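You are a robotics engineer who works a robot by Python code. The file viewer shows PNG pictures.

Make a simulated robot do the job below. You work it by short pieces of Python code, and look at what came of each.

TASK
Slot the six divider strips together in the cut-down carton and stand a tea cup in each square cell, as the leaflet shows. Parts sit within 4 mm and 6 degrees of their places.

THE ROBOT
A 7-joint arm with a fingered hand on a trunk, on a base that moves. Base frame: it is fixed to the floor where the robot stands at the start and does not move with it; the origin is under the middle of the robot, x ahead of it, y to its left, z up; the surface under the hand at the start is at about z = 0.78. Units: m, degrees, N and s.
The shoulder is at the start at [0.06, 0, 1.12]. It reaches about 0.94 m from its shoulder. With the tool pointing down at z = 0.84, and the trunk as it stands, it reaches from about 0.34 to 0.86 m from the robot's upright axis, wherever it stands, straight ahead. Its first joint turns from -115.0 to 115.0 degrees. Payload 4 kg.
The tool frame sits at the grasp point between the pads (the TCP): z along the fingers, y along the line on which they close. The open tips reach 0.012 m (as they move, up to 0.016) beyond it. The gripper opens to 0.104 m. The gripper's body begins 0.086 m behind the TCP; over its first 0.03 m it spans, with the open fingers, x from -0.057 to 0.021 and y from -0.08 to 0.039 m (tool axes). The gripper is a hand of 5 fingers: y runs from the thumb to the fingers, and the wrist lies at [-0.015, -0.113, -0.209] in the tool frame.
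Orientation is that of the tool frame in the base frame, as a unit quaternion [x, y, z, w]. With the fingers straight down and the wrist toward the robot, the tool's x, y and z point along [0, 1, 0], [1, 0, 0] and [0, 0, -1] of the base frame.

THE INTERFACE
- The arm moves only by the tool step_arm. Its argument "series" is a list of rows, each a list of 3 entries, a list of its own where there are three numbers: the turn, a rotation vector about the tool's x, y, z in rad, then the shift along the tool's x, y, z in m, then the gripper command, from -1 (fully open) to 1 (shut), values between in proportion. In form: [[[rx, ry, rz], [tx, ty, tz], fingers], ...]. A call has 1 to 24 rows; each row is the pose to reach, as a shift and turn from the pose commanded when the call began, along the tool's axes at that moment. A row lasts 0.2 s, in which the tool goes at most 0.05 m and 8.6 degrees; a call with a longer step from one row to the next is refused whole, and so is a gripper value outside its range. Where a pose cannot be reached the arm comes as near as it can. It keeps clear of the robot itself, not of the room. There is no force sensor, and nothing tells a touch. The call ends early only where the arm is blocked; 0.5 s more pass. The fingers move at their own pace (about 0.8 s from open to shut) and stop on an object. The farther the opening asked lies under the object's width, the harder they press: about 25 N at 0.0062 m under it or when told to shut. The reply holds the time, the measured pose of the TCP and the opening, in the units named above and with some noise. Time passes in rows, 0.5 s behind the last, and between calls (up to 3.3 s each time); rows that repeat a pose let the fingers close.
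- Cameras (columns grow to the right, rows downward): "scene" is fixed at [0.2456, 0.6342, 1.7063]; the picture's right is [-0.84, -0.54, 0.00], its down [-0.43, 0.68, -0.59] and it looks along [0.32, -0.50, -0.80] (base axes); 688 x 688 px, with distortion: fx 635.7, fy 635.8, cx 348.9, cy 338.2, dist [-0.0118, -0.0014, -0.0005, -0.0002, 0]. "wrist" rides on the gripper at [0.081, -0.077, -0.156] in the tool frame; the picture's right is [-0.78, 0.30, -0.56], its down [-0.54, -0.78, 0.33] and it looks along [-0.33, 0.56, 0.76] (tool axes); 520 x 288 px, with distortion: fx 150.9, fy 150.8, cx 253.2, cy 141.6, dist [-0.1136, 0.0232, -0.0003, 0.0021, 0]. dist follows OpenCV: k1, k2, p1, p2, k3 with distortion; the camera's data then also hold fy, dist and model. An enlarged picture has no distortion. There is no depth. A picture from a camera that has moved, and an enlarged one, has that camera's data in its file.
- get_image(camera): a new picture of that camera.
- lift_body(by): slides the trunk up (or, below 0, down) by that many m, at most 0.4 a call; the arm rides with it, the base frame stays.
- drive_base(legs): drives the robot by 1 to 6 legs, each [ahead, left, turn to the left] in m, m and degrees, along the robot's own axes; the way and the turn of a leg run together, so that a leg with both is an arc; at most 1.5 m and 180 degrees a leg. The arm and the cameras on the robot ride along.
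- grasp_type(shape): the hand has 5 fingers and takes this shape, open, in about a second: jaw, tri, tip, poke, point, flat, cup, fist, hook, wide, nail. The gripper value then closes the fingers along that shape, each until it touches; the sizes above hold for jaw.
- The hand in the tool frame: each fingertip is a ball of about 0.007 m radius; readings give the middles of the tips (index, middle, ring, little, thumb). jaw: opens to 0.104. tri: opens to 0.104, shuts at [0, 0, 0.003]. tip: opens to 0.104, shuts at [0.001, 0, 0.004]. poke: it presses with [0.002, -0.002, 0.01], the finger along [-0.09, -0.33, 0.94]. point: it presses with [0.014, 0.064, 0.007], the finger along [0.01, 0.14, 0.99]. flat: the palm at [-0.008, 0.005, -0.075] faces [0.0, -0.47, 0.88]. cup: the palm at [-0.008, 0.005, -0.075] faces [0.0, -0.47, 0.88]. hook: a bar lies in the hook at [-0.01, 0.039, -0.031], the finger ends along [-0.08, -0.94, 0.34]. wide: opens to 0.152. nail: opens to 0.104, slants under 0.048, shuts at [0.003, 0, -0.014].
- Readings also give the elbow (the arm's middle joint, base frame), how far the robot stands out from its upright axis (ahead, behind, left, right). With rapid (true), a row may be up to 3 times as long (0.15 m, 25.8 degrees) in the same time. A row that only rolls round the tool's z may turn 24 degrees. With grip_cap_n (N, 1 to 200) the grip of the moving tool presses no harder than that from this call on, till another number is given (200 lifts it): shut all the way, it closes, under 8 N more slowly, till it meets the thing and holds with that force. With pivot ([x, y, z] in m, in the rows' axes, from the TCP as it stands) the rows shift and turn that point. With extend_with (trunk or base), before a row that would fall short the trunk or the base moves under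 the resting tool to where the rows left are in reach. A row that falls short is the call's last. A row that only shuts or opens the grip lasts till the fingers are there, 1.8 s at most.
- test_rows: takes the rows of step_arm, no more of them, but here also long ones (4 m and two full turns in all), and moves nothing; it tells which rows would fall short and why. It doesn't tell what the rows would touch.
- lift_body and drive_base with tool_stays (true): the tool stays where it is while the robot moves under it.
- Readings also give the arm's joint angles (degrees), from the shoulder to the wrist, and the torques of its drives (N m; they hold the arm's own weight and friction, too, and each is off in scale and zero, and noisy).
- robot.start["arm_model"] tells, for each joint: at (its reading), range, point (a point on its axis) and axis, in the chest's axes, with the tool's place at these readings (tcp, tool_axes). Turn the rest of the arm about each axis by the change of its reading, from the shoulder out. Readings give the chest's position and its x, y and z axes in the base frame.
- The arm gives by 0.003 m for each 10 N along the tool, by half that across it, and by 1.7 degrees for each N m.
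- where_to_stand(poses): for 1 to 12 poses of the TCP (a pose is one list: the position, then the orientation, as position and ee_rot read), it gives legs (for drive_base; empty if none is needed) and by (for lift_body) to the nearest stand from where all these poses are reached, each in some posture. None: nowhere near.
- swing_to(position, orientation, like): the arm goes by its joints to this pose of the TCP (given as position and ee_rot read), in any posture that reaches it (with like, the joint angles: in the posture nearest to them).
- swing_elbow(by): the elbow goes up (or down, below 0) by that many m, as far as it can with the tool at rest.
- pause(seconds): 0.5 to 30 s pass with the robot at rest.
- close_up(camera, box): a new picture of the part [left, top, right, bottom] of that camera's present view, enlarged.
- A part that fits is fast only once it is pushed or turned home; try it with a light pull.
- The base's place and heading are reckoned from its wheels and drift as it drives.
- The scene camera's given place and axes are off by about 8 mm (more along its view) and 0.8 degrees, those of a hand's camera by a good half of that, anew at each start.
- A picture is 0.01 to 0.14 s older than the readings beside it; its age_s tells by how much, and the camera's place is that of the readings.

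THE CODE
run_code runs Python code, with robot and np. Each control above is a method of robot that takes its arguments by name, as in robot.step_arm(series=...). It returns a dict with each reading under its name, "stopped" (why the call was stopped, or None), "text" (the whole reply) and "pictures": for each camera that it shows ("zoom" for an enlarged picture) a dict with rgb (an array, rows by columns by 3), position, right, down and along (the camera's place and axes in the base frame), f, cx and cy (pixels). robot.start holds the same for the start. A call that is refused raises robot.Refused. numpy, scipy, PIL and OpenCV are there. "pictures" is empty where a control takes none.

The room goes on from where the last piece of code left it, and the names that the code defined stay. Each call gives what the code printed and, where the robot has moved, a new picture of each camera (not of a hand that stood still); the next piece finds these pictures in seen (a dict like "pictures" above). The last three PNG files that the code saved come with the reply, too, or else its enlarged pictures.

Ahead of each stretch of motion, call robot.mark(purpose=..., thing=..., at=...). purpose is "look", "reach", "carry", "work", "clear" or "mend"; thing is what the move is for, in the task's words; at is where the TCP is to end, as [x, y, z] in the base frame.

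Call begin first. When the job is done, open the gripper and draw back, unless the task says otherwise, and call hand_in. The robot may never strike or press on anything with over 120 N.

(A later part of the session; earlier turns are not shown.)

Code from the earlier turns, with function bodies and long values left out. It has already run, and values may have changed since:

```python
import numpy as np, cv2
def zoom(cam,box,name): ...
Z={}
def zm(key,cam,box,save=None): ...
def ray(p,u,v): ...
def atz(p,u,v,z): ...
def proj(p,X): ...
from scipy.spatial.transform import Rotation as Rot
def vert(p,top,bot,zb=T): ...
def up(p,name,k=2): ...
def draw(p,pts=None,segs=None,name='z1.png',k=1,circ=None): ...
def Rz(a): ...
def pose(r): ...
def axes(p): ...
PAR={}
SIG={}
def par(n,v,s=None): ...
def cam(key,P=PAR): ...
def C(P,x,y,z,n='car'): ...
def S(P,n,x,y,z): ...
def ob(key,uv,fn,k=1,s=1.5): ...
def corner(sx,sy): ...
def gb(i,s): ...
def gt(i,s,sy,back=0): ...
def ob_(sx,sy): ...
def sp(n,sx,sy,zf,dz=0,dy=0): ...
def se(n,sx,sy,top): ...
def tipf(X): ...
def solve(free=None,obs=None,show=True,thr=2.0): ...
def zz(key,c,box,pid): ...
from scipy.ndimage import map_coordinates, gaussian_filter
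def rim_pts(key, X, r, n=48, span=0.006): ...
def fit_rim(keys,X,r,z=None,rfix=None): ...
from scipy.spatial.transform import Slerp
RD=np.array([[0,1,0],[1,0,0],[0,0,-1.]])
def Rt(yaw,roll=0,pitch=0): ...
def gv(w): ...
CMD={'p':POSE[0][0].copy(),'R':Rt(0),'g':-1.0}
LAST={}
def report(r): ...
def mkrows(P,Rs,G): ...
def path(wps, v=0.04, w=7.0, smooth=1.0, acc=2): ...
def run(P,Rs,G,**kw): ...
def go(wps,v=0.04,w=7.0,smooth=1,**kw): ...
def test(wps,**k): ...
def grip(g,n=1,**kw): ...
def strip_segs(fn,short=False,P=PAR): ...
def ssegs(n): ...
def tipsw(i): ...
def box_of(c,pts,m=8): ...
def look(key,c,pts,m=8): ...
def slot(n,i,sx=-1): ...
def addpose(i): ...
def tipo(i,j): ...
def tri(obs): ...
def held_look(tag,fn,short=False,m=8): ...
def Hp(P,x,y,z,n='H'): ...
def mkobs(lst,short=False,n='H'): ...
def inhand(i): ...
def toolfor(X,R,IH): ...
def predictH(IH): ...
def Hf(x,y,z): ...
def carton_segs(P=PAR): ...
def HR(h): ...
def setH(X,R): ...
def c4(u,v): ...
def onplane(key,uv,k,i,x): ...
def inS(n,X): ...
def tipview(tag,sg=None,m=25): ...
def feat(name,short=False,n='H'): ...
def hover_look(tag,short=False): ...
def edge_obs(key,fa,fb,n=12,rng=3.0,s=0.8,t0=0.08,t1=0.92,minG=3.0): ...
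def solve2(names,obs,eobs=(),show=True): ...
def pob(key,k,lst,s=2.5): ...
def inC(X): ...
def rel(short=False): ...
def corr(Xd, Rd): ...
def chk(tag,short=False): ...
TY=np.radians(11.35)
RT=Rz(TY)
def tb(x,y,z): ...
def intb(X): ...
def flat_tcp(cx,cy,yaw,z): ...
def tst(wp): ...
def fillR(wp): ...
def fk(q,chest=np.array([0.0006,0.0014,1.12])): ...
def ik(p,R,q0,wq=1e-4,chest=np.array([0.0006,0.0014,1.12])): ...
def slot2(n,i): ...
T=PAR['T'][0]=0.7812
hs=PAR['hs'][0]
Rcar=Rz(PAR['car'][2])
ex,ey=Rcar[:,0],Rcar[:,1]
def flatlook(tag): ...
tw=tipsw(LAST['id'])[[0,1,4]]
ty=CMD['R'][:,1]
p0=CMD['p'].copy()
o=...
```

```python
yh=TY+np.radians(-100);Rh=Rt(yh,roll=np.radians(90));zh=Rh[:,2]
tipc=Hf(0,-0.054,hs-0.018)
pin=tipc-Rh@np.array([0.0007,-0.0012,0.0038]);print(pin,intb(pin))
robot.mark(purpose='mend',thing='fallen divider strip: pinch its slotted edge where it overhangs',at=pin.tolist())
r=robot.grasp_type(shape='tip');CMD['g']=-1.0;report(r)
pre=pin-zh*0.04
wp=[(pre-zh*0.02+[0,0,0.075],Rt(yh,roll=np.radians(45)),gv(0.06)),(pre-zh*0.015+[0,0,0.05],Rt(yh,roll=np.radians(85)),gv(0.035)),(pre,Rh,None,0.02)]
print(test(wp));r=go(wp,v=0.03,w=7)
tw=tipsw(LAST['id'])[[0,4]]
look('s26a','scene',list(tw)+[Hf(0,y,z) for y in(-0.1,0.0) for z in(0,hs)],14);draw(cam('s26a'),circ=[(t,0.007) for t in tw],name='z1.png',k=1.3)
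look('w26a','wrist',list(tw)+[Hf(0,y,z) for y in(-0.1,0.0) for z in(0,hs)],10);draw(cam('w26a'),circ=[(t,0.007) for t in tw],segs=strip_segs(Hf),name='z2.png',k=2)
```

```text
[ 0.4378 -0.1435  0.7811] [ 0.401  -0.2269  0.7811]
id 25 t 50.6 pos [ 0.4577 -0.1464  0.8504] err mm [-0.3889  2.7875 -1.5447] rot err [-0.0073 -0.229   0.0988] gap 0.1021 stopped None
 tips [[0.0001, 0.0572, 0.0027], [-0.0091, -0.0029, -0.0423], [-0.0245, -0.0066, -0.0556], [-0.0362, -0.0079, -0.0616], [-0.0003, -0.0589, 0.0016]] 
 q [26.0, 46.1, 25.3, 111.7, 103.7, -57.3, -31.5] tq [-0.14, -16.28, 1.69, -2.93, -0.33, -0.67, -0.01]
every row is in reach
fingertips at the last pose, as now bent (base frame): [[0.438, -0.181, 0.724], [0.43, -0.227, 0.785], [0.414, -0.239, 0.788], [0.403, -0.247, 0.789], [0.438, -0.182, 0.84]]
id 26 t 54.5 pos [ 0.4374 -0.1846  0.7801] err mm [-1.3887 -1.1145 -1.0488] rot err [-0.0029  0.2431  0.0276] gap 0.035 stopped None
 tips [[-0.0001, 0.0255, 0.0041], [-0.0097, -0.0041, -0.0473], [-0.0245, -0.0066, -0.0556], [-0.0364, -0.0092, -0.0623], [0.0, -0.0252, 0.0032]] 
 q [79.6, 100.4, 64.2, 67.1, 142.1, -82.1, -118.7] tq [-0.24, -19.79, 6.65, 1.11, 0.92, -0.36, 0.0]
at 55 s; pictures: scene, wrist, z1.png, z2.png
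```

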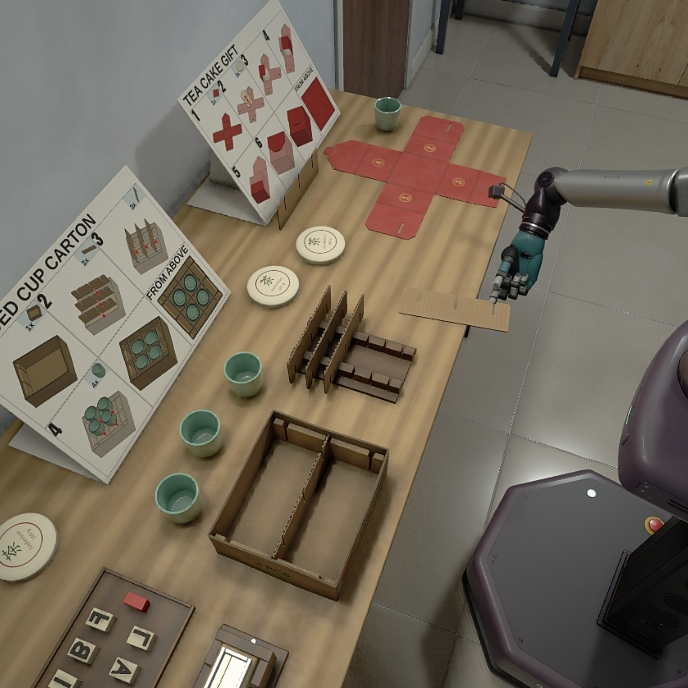

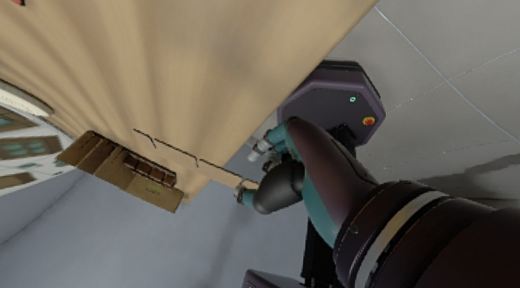

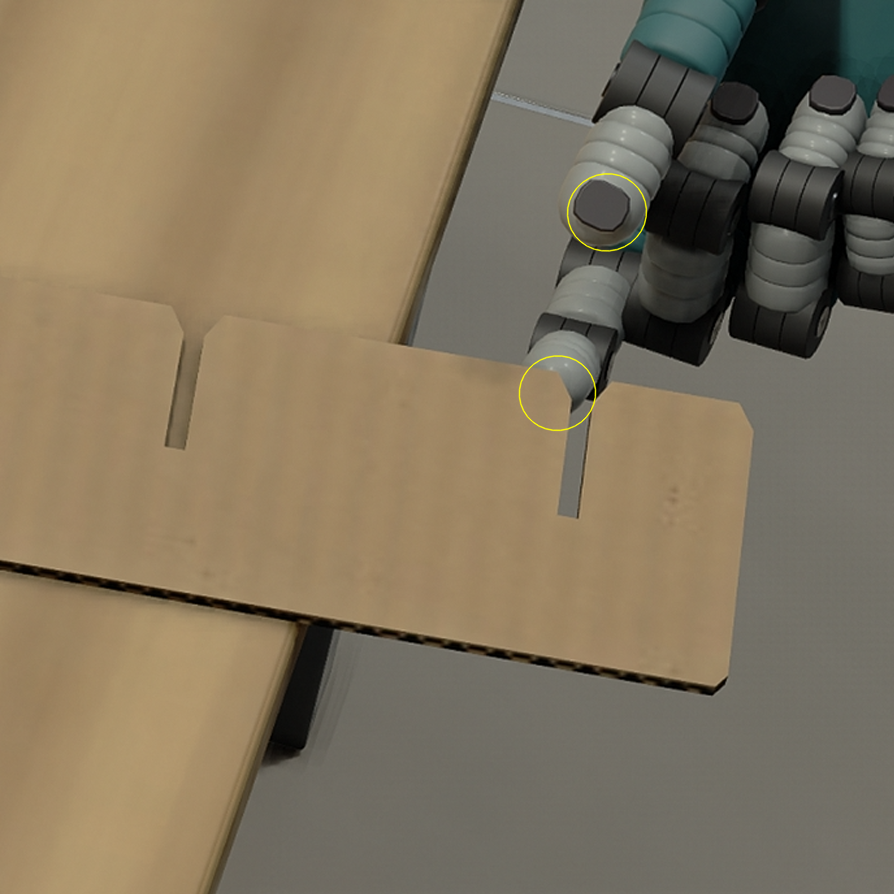

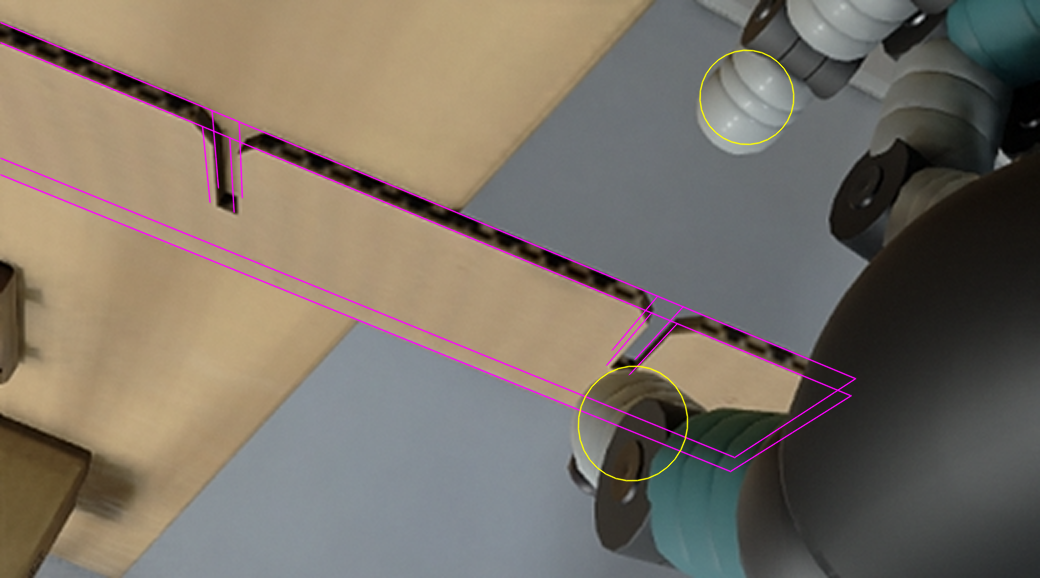

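```python
tgt=pin+np.array([0.0014,0.0018,0.001])
r=go([(tgt,None,gv(0.02),0.01)])
r=grip(1,1,grip_cap_n=6)
tw=tipsw(LAST['id'])[[0,4]]
print([HR(PAR['H']).T@(t-PAR['H'][:3]) for t in tw])
look('s28a','scene',list(tw)+[Hf(0,y,z) for y in(-0.1,0.1) for z in(0,hs)],10);draw(cam('s28a'),name='z1.png',k=1.3)
look('w28a','wrist',list(tw)+[Hf(0,y,z) for y in(-0.06,0.1) for z in(0,hs)],10);draw(cam('w28a'),segs=strip_segs(Hf),name='z2.png',k=2)
```

```text
id 27 t 56.5 pos [ 0.4376 -0.1418  0.7814] err mm [-1.6463 -0.1034 -0.7488] rot err [-0.0019  0.1621  0.1087] gap 0.0191 stopped None
 tips [[0.0002, 0.0145, 0.0043], [-0.0078, -0.0043, -0.0484], [-0.0248, -0.0069, -0.056], [-0.0373, -0.0085, -0.0612], [0.0006, -0.0157, 0.0028]] 
 q [80.3, 100.2, 64.0, 75.0, 141.2, -76.3, -114.3] tq [-0.1, -18.91, 7.61, 1.34, 1.01, -0.36, 0.0]
id 28 t 58.2 pos [ 0.4376 -0.1419  0.7814] err mm [-1.6463 -0.2034 -0.7488] rot err [-0.0019  0.1621  0.1087] gap 0.0001 stopped None
 tips [[0.0025, 0.0046, 0.0038], [-0.0091, -0.0046, -0.0498], [-0.0245, -0.0079, -0.0583], [-0.0358, -0.0082, -0.0657], [-0.0003, -0.0089, 0.0021]] 
 q [80.3, 100.2, 64.0, 74.9, 141.2, -76.4, -114.3] tq [0.14, -19.05, 7.34, 1.23, 1.01, -0.39, -0.07]
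[array([ 0.0056, -0.052 ,  0.0466]), array([-0.008 , -0.0552,  0.0473])]
at 58 s; pictures: scene, wrist, z1.png, z2.png
```

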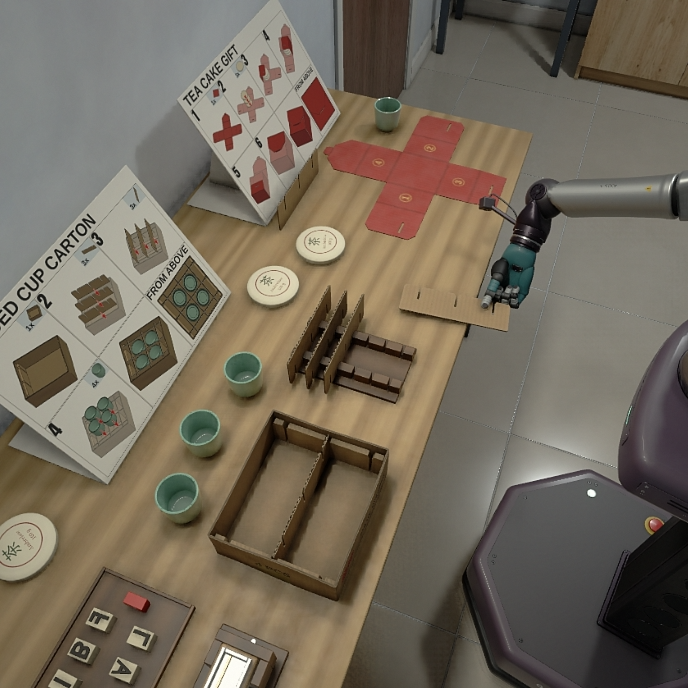

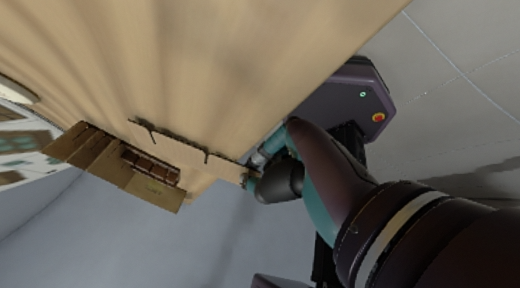

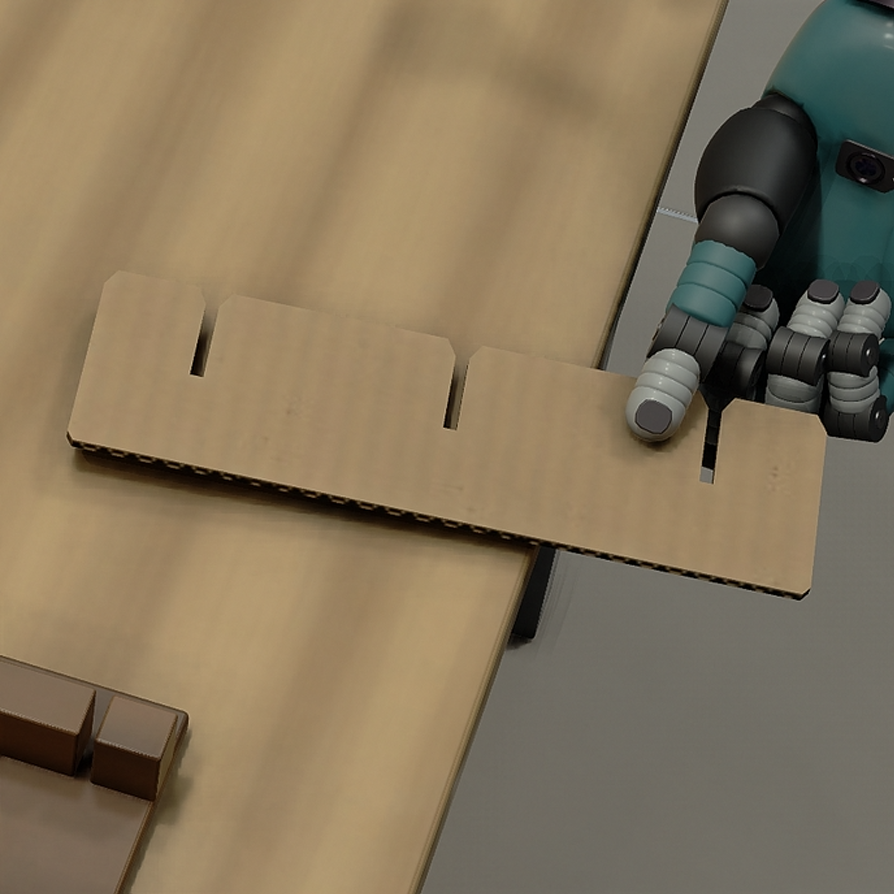

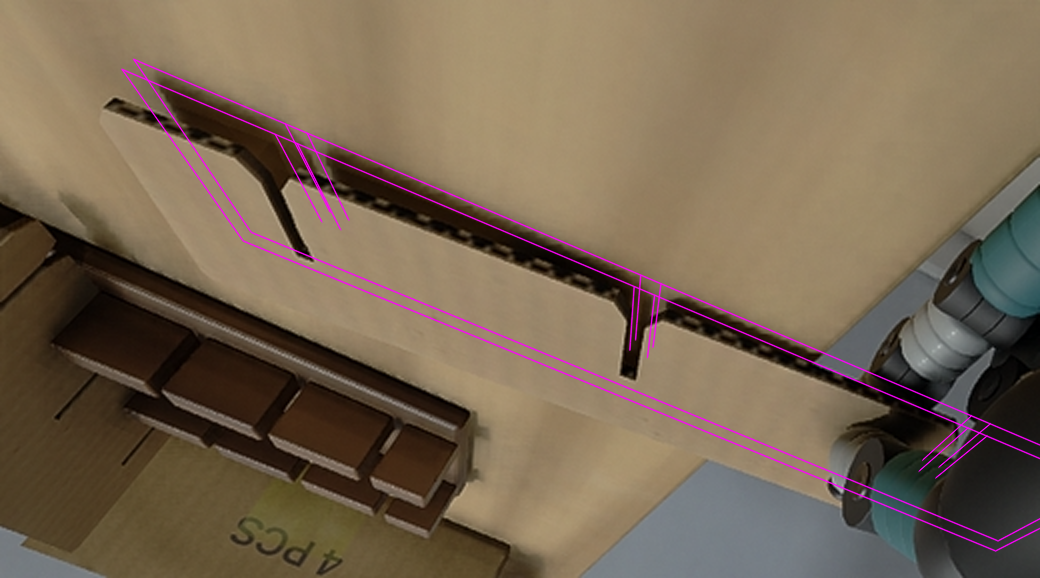

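```python
par('H',PAR['H'],[0.1]*3+[1,1,1])
o=mkobs([('w28a',2,{'s+1':(305,260),'s0':(628,379),'t+':(107,108)}),('s28a',1.3,{'s+1':(197,376),'s0':(450,429),'s-1':(707,483),'b+':(72,441),'b-':(802,595),'c-':(811,588),'t-':(818,414),'e-':(827,431),'t+':(119,271),'e+':(104,283)})])
solve2(['H'],o);print(np.degrees(PAR['H'][3:]))
IH=inhand(28); print(IH[0],np.degrees(Rot.from_matrix(RD@IH[1]).as_rotvec()))
robot.mark(purpose='carry',thing='second slots-up divider strip, upright to the outer grooves of the carton',at=[0.57,0.33,0.87])
p0=CMD['p'].copy()
# strip upright, still across the table's edge direction
_,Rup=toolfor(np.zeros(3),Rz(yh+0.2),IH)
Rmid=Slerp([0,1],Rot.from_matrix([CMD['R'],Rup]))(0.45).as_matrix()
wp=[(p0+[0,0,0.02],None,None,0.008),(p0+[0,0,0.06],None,None,0.015),(p0+RT@[0.04,0,0.1],Rmid,None),(p0+RT@[0.06,0.0,0.12],Rup,None)]
print(test(wp,v=0.02,w=6));r=go(wp,v=0.02,w=6)
predictH(IH)
def full_look(tag,short=False,segs=True):
    L=0.09 if short else 0.1;sg=strip_segs(Hf,short) if segs else None
    pts=[Hf(0,y,z) for y in(-L,L) for z in(0,hs)]
    look('s'+tag,'scene',pts,14);draw(cam('s'+tag),segs=sg,name='z1.png',k=1.5)
    look('w'+tag,'wrist',pts[2:]+list(tipsw(LAST['id'])[[0,4]]),14);draw(cam('w'+tag),segs=sg,name='z2.png',k=2)
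full_look('29a')
```

```text
H [ 0.4738 -0.0757  0.7894 -1.2415  0.0403  1.6103] +- [0.0002 0.0005 0.0007 0.0052 0.0065 0.0128]
rms pts 0.6043306541046494 edges 0 0
[-71.1299   2.3082  92.261 ]
[ 0.0379 -0.0081  0.0652] [-17.4562   2.5673   2.1071]
every row is in reach
fingertips at the last pose, as now bent (base frame): [[0.501, -0.134, 0.899], [0.473, -0.129, 0.946], [0.455, -0.129, 0.949], [0.442, -0.13, 0.952], [0.496, -0.121, 0.899]]
id 29 t 63.4 pos [ 0.4978 -0.1305  0.9024] err mm [-0.2729 -0.6115  0.2512] rot err [-0.0414 -0.0897 -0.2406] gap 0.0001 stopped None
 tips [[0.0018, 0.003, 0.0043], [-0.0096, -0.0021, -0.0591], [-0.025, -0.0039, -0.0653], [-0.0368, -0.0052, -0.0715], [0.0011, -0.0099, 0.003]] 
 q [42.9, 44.5, 45.6, 121.8, 74.3, -59.7, -17.5] tq [-0.01, -15.24, 3.56, -2.7, -0.39, -0.74, -0.01]
at 63 s; pictures: scene, wrist, z1.png, z2.png
```

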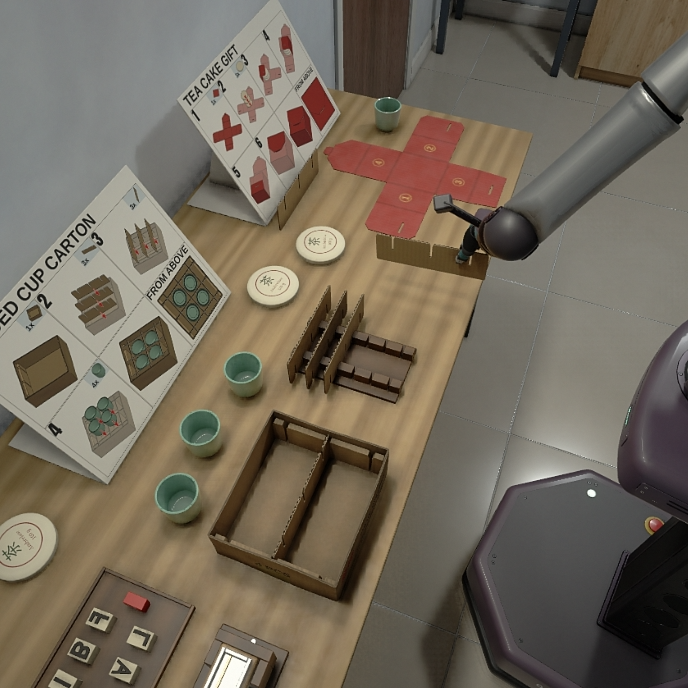

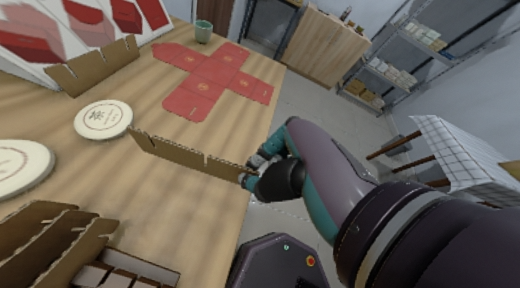

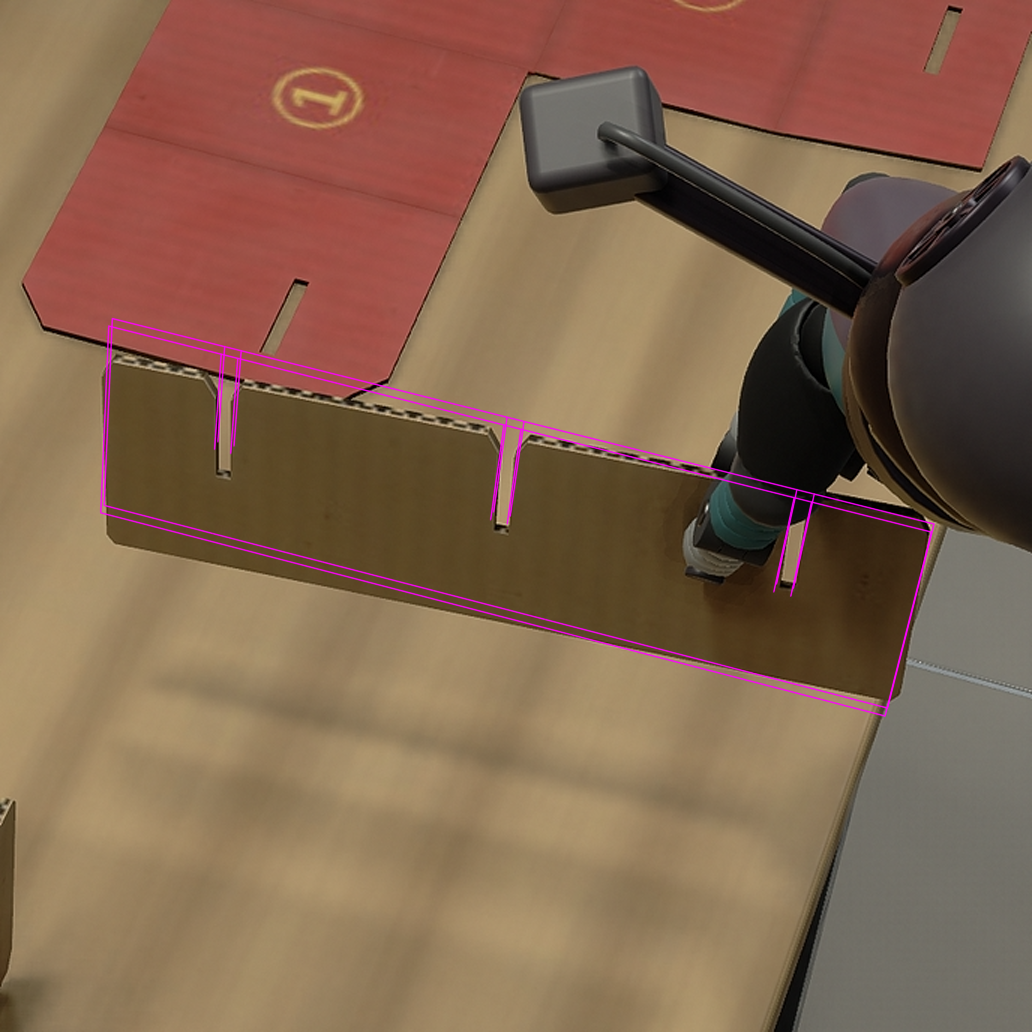

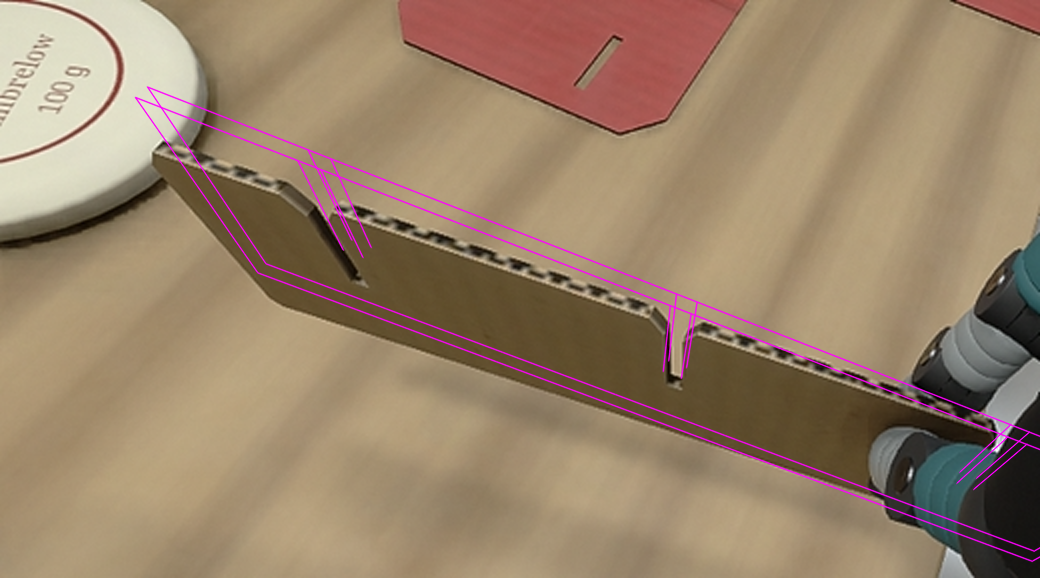

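```python
o=mkobs([('w29a',2,{'s+1':(362,286),'s0':(675,387),'t+':(157,153),'b+':(281,305),'c+':(270,297,4)}),('s29a',1.5,{'s+1':(223,478),'s0':(501,533),'s-1':(786,590),'b+':(114,544),'c+':(107,535),'b-':(889,700),'c-':(900,694),'t+':(116,363),'e+':(103,378)})])
solve2(['H'],o);print(np.degrees(PAR['H'][3:]))
IH=inhand(29); print(IH[0],np.degrees(Rot.from_matrix(RD@IH[1]).as_rotvec()))
pitch=PAR['pitch'][0]
pc,Rc=toolfor(C(PAR,-pitch,0,PAR['cdim'][2]+0.010),Rcar,IH); print(pc,np.degrees(Rot.from_matrix(Rc@RD.T).as_rotvec()))
robot.mark(purpose='carry',thing='second slots-up divider strip, to the near outer grooves of the carton',at=(pc-[0,0,0.055]).tolist())
p0=CMD['p'].copy();sl=Slerp([0,1],Rot.from_matrix([CMD['R'],Rc]))
wp=[(p0+[0,0.03,0.045],sl(0.25).as_matrix(),None),(np.array([0.48,0.10,0.95]),sl(0.85).as_matrix(),None),(pc+[0.005,-0.04,0.025],Rc,None),(pc,Rc,None,0.018)]
print(test(wp,v=0.032,w=6.5));r=go(wp,v=0.032,w=6.5)
predictH(IH);hover_look('30')
```

```text
H [ 0.5493 -0.1162  0.8477 -1.3169 -0.043  -0.026 ] +- [0.0005 0.0008 0.0008 0.0071 0.0073 0.0107]
rms pts 0.7587022307941145 edges 0 0
[-75.4551  -2.4617  -1.487 ]
[ 0.0343 -0.0072  0.068 ] [-19.8939   1.3722   4.3853]
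[0.4435 0.2992 0.9216] [19.9391  0.6057  6.8708]
every row is in reach
fingertips at the last pose, as now bent (base frame): [[0.445, 0.303, 0.918], [0.443, 0.27, 0.974], [0.443, 0.253, 0.975], [0.444, 0.24, 0.975], [0.432, 0.3, 0.919]]
id 30 t 68.8 pos [0.4422 0.3006 0.9214] err mm [-1.3101  1.3896 -0.1787] rot err [0.2556 0.225  0.0108] gap 0.0001 stopped None
 tips [[0.0018, 0.003, 0.0043], [-0.0096, -0.0021, -0.0591], [-0.025, -0.0039, -0.0653], [-0.0368, -0.0052, -0.0715], [0.0004, -0.0102, 0.0026]] 
 q [12.1, 48.4, 58.2, 121.6, 56.4, -37.3, -45.7] tq [0.58, -14.46, 5.05, -3.88, -0.46, -0.09, -0.1]
at 69 s; pictures: scene, wrist, z1.png, z2.png, z3.png
```

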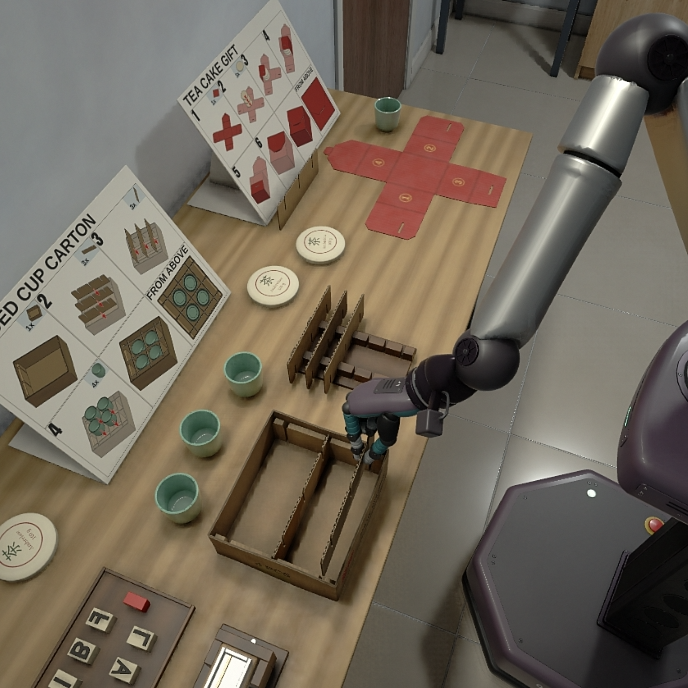

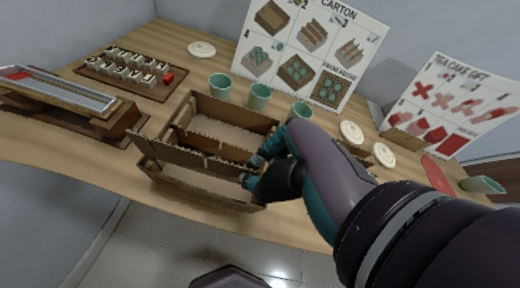

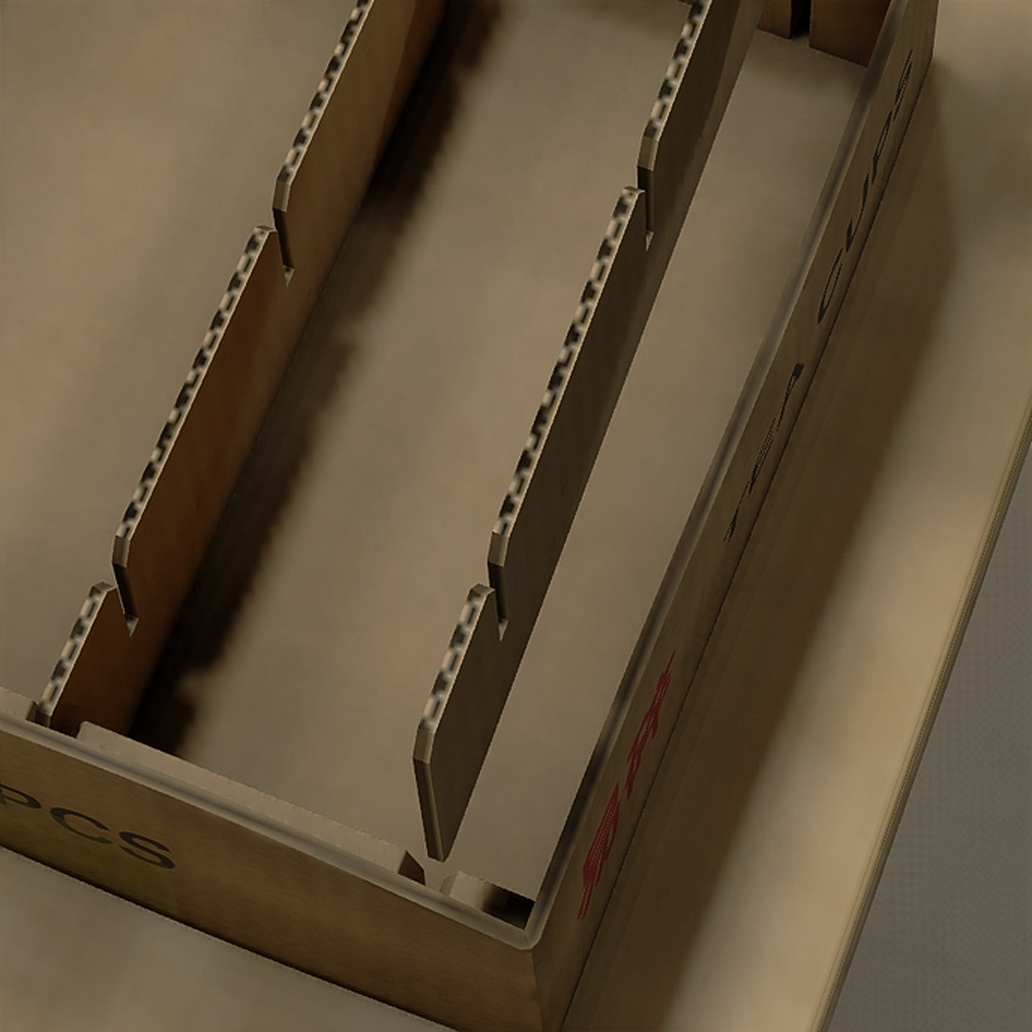

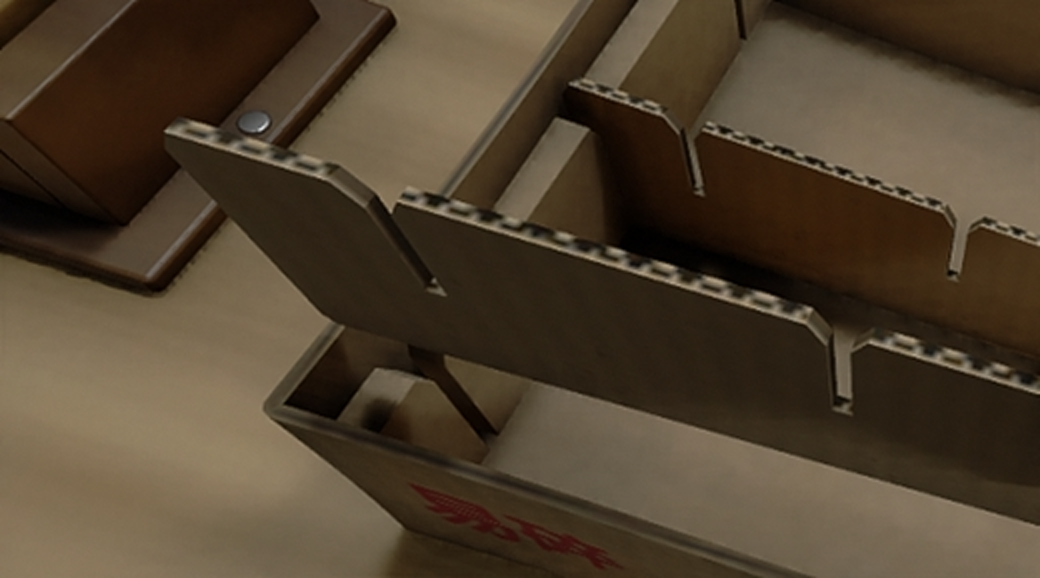

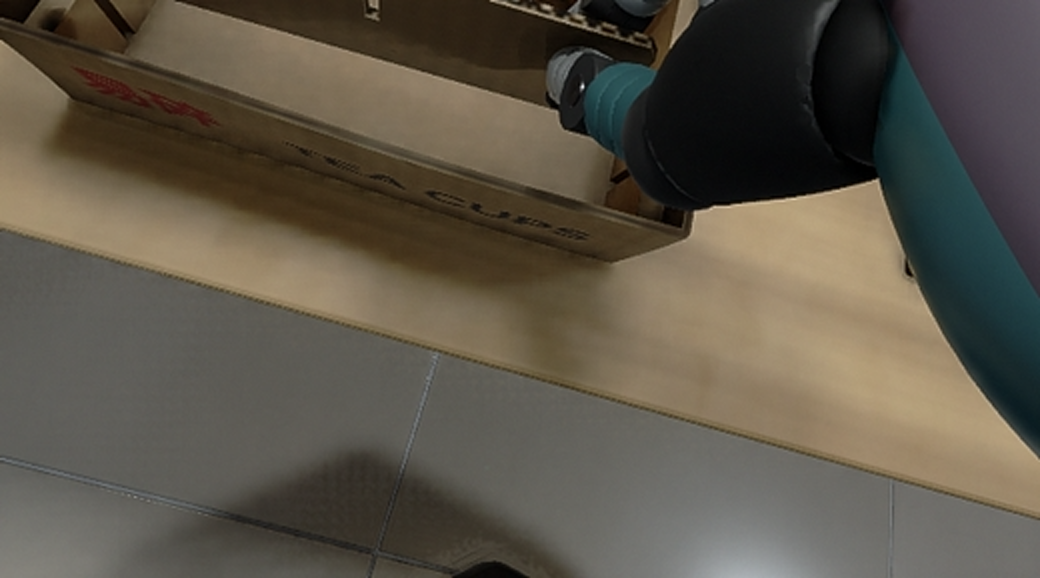

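```python
def newpose(i,t=0.001,a=0.3): par('dp%d'%i,np.zeros(6),[t]*3+[np.radians(a)]*3)
newpose(30)
par('M0',np.r_[C(PAR,0,0,PAR['fz'][0]),PAR['car'][2],0,0],[0.001,0.001,0.002,0.007,0.003,0.03])
oM=mkobs([('s19b',1.5,{'s-1':(484,466),'s0':(353,759),'t-':(529,285)}),('s30a',1.5,{'s+1':(134,629),'s0':(290,279)}),('w30a',2,{'s+1':(701,194),'s0':(953,279),'t+':(569,85)})],n='M0')
oc30=pob('w30a',2,[((278,407),corner(-1,1)),((558,117),gt(0,-1,1,1)),((590,128),gt(0,-1,1)),((377,368),gt(-1,-1,1,1)),((419,378),gt(-1,-1,1))],3)+pob('s30a',1.5,[((409,851),gt(-1,1,1)),((459,870),gt(-1,-1,1)),((84,720),gt(0,-1,1))])
o=mkobs([('w30a',2,{'s+1':(437,294),'s0':(842,413),'t+':(166,132),'b+':(333,320),'c+':(319,310,4)}),('s30a',1.5,{'s+1':(501,634),'s0':(649,243),'e+':(429,764),'e+f':(413,760),'b+':(443,864),'b+f':(429,859)})])
solve2(['H','dp30','M0'],o+oc30+oM);rel()
eo=[]
for key in('w30a','s30a','w30b'): eo+=edge_obs(key,feat('b+'),feat('b-'),n=28,t0=0.03,t1=0.7)
eo+=edge_obs('w30a',feat('c+'),feat('e+'),n=6)+edge_obs('s30a',feat('c+f'),feat('e+f'),n=6)
solve2(['H','dp30','M0'],o+oc30+oM,eo);rel();print('M0',inC(PAR['M0'][:3]))
draw(cam('s30a'),segs=strip_segs(Hf)+carton_segs(),name='z1.png',k=1.5);draw(cam('w30a'),segs=strip_segs(Hf)+carton_segs(),name='z2.png',k=2)
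```

```text
H [ 0.427   0.3532  0.8677  0.2208  0.0024 -0.0086] +- [0.0005 0.0004 0.0009 0.0053 0.0064 0.006 ]
dp30 [-0.0006 -0.0001 -0.0001  0.0011 -0.0035 -0.0002] +- [0.0006 0.0005 0.0008 0.0038 0.0038 0.0035]
M0 [ 0.4988  0.3668  0.7869  0.1965  0.0002 -0.0113] +- [0.0006 0.0003 0.0008 0.0033 0.0029 0.0135]
rms pts 1.031785941209268 edges 0 0
   11 w30a [138.75 203.25] [ 4.3044 -2.9396]
   16 s30a [272.5    567.1667] [-5.892  -1.8338]
   17 s30a [305.8333 579.8333] [-4.2747 -0.5554]
  y +0.10 bottom [-76.6066 102.3367  86.792 ] top [-77.1686 102.1644 152.3838]
  y +0.00 bottom [-74.3343   0.4029  86.5438] top [-74.8963   0.2307 152.1356]
  y -0.10 bottom [ -72.062  -101.5308   86.2956] top [ -72.624  -101.703   151.8874]
  angles [ 1.277   0.1395 -0.4941]
H [ 0.4267  0.3526  0.8683  0.2206 -0.0055 -0.0029] +- [0.0001 0.0003 0.0008 0.0013 0.0062 0.003 ]
dp30 [-0.001  -0.0004 -0.      0.0019 -0.0045 -0.    ] +- [0.0003 0.0005 0.0008 0.0039 0.0034 0.0018]
M0 [ 0.4989  0.3667  0.7868  0.197   0.0002 -0.0129] +- [0.0006 0.0003 0.0007 0.0032 0.0029 0.0134]
rms pts 1.1358087143724585 edges 0.3081513065169586 83
   11 w30a [138.75 203.25] [ 4.6622 -3.8148]
   16 s30a [272.5    567.1667] [-5.892  -1.8338]
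   17 s30a [305.8333 579.8333] [-4.2747 -0.5554]
  y +0.10 bottom [-77.0221 101.8195  86.5656] top [-77.2217 102.1787 152.1588]
  y +0.00 bottom [-74.7672  -0.1133  87.1307] top [-74.9667   0.2459 152.7239]
  y -0.10 bottom [ -72.5122 -102.0462   87.6957] top [ -72.7118 -101.687   153.2889]
  angles [ 1.2673 -0.3175 -0.1674]
M0 [-0.0012 -0.0004  0.0056]
at 69 s; pictures: z1.png, z2.png
```

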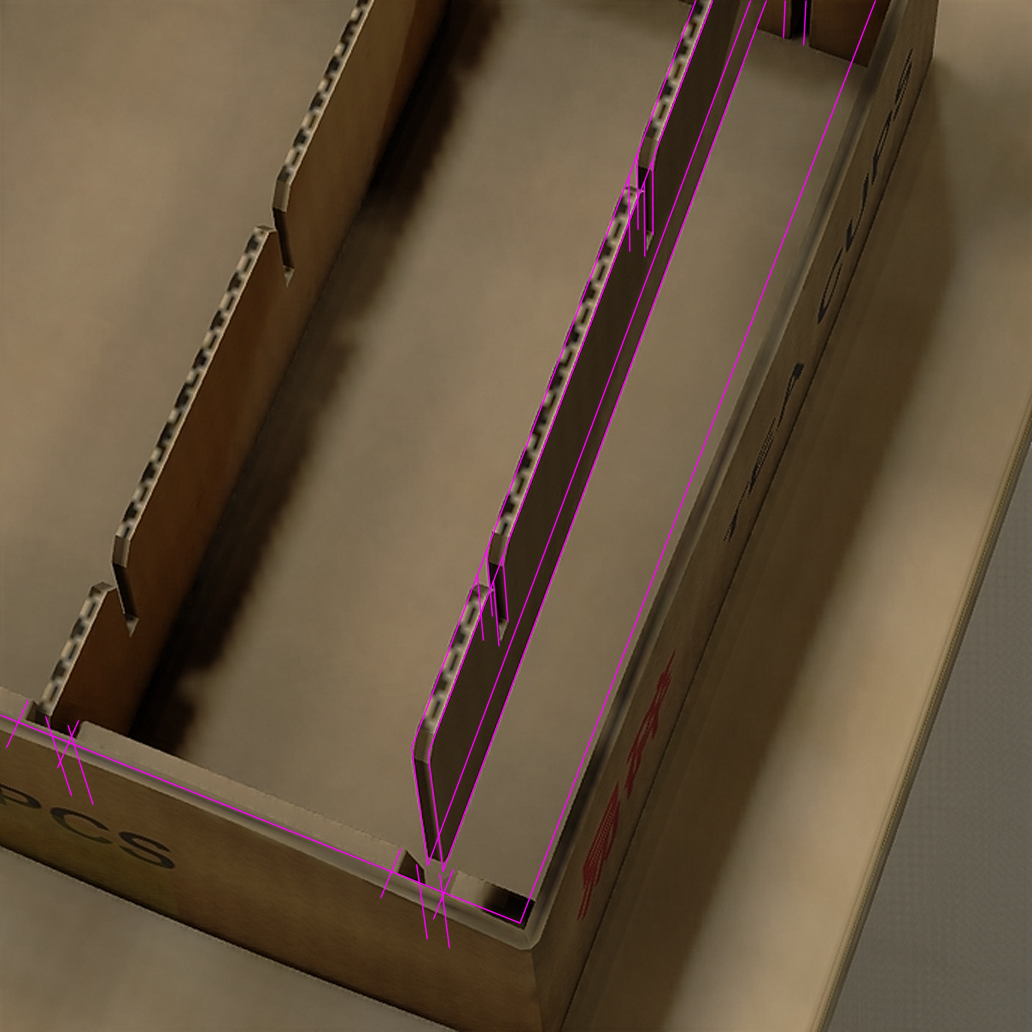

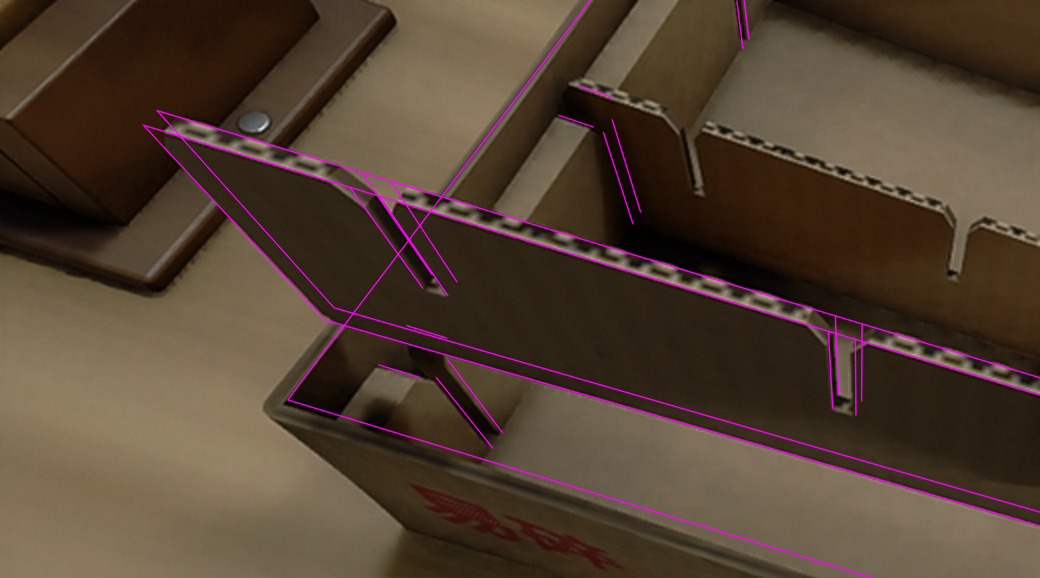

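```python
CAR0=PAR['car'].copy()
BOX={'cA':[255,400,345,490],'cB':[315,420,405,510],'cC':[200,505,290,595],'cD':[285,520,375,610]}
PATCH={'cA':[((135,80),corner(1,-1))],'cB':[((548,226),corner(-1,-1))],'cC':[((66,228),corner(1,1)),((480,470),lambda P:C(P,0.02,0.105,0.04))],'cD':[((376,500),corner(-1,1)),((445,415),lambda P:C(P,-0.095,0.07,0.04))]}
def grad(im):
    g=gaussian_filter(im.astype(np.float32).mean(2),1.2);g=g/gaussian_filter(g,12);return np.hypot(*np.gradient(g)).astype(np.float32)
def track_carton(apply=True):
    obs=[];P0=dict(PAR);P0['car']=CAR0
    for k in BOX:
        p=zz(k+'n','scene',BOX[k],LAST['id']);A=grad(Z[k]['rgb']);B=grad(p['rgb'])
        for (u,v),fn in PATCH[k]:
            h=26;m=34;tpl=A[v-h:v+h,u-h:u+h];win=B[v-h-m:v+h+m,u-h-m:u+h+m]
            rr=cv2.matchTemplate(win,tpl,cv2.TM_CCOEFF_NORMED);_,mx,_,(x,y)=cv2.minMaxLoc(rr)
            if 0<x<2*m and 0<y<2*m:
                sx=0.5*(rr[y,x-1]-rr[y,x+1])/(rr[y,x-1]-2*rr[y,x]+rr[y,x+1]);sy=0.5*(rr[y-1,x]-rr[y+1,x])/(rr[y-1,x]-2*rr[y,x]+rr[y+1,x])
                d=np.array([x+sx-m,y+sy-m]);print(k,np.round(d,1),round(mx,2),end=' | ')
                if mx>0.7: obs.append((k,proj(cam(k),fn(P0))[0]+d,fn,0.7))
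    old=PAR['car'].copy();solve2(['car'],obs,show=False)
    print('\ncarton shift from start mm/deg',Rz(CAR0[2])[:2,:2].T@(PAR['car']-CAR0)[:2]*1000,np.degrees(PAR['car'][2]-CAR0[2]),len(obs))
    global Rcar,ex,ey
    Rcar=Rz(PAR['car'][2]);ex,ey=Rcar[:,0],Rcar[:,1]
track_carton()
solve2(['H','dp30','M0'],o+oc30+oM,eo);rel();print('M0',inC(PAR['M0'][:3]))
```

```text
cA [6.9 1.3] 0.97 | cB [6.7 2.6] 0.52 | cC [6.1 1.1] 0.99 | cC [6.2 1.8] 0.98 | cD [6.  2.7] 0.61 | cD [ -4.  -19.2] 0.65 | 
carton shift from start mm/deg [-1.297  -0.0957] -0.0766027524277843 3
H [ 0.4267  0.3526  0.8682  0.2212 -0.0041 -0.0019] +- [0.0001 0.0003 0.0008 0.0013 0.0062 0.0029]
dp30 [-0.0007 -0.0003 -0.0001  0.0017 -0.0009  0.0011] +- [0.0003 0.0005 0.0008 0.0038 0.0031 0.0017]
M0 [ 0.4989  0.3668  0.7867  0.1979  0.     -0.0152] +- [0.0006 0.0003 0.0007 0.0032 0.0029 0.0135]
rms pts 0.7705616985745455 edges 0.31516914205543134 83
  y +0.10 bottom [-75.9008 101.8881  86.5382] top [-76.0307 102.1511 152.1321]
  y +0.00 bottom [-73.4464  -0.0408  86.9517] top [-73.5763   0.2222 152.5456]
  y -0.10 bottom [ -70.992  -101.9698   87.3652] top [ -71.1219 -101.7068  152.9591]
  angles [ 1.3794 -0.2324 -0.1079]
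M0 [ 0.0001 -0.0003  0.0055]
at 69 s; pictures: 217_zoom.png, 218_zoom.png, 219_zoom.png
```

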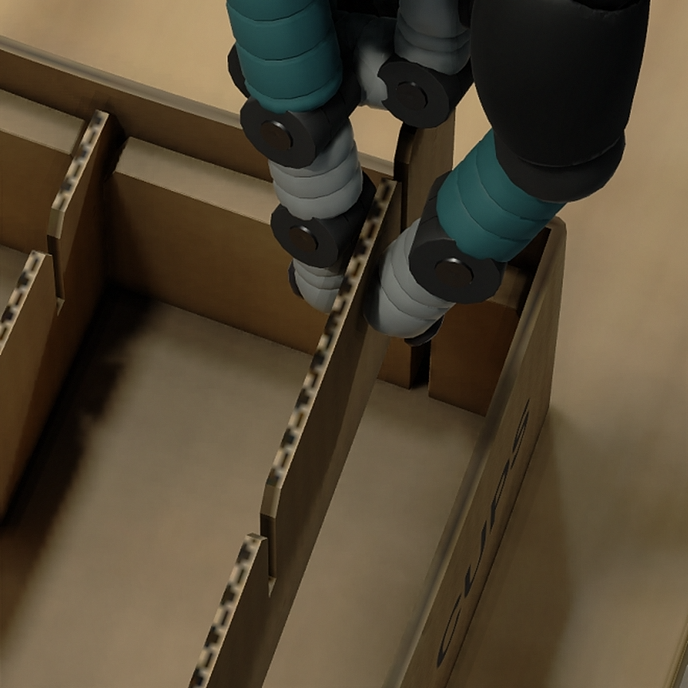

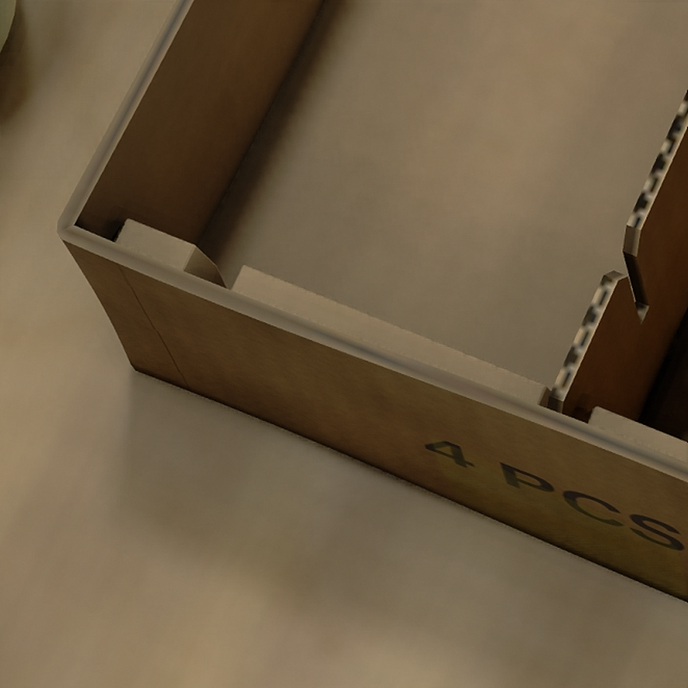

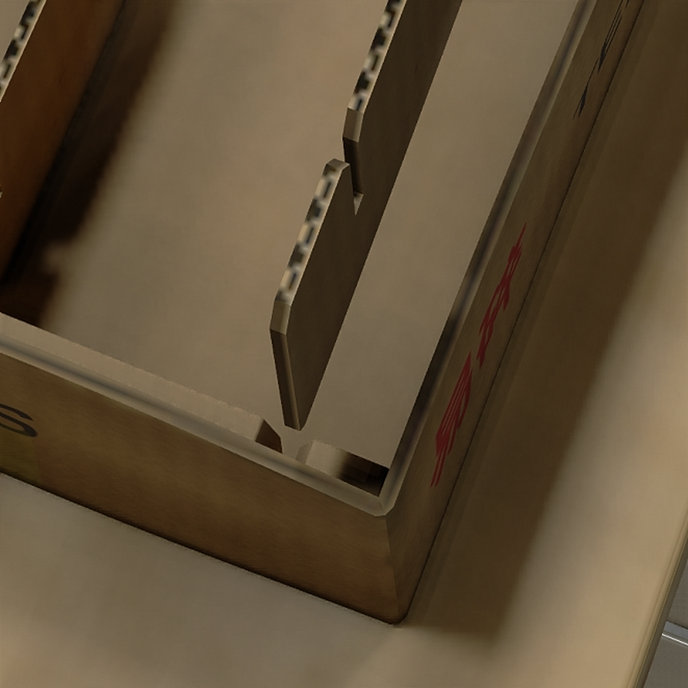

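```python
IH=inhand(30)
p1,R1=corr(C(PAR,-pitch,0,0.084),Rcar);p2,_=corr(C(PAR,-pitch,0,0.063),Rcar)
r=go([(p1,R1,None,0.004),(p2,R1,None,0.008)])
predictH(IH);rel();chk('31')
```

```text
id 31 t 70.6 pos [0.4434 0.299  0.8979] err mm [-1.3145 -0.1661  0.5002] rot err [-0.2013  0.1892  0.1785] gap 0.0001 stopped None
 tips [[0.0018, 0.003, 0.0043], [-0.0096, -0.0021, -0.0591], [-0.025, -0.0039, -0.0653], [-0.0368, -0.0052, -0.0715], [0.0004, -0.0102, 0.0026]] 
 q [11.0, 53.5, 57.0, 121.2, 51.6, -41.3, -42.9] tq [-0.48, -14.79, 5.3, -2.88, -0.62, -0.2, 0.0]
  y +0.10 bottom [-71.8958  99.9931  62.4328] top [-71.8267 100.5185 128.0251]
  y +0.00 bottom [-71.5957  -1.9626  63.2492] top [-71.5266  -1.4371 128.8416]
  y -0.10 bottom [ -71.2956 -103.9182   64.0657] top [ -71.2265 -103.3927  129.658 ]
  angles [ 0.1686 -0.4588  0.0617]
at 71 s; pictures: scene, wrist, z1.png, z2.png
```

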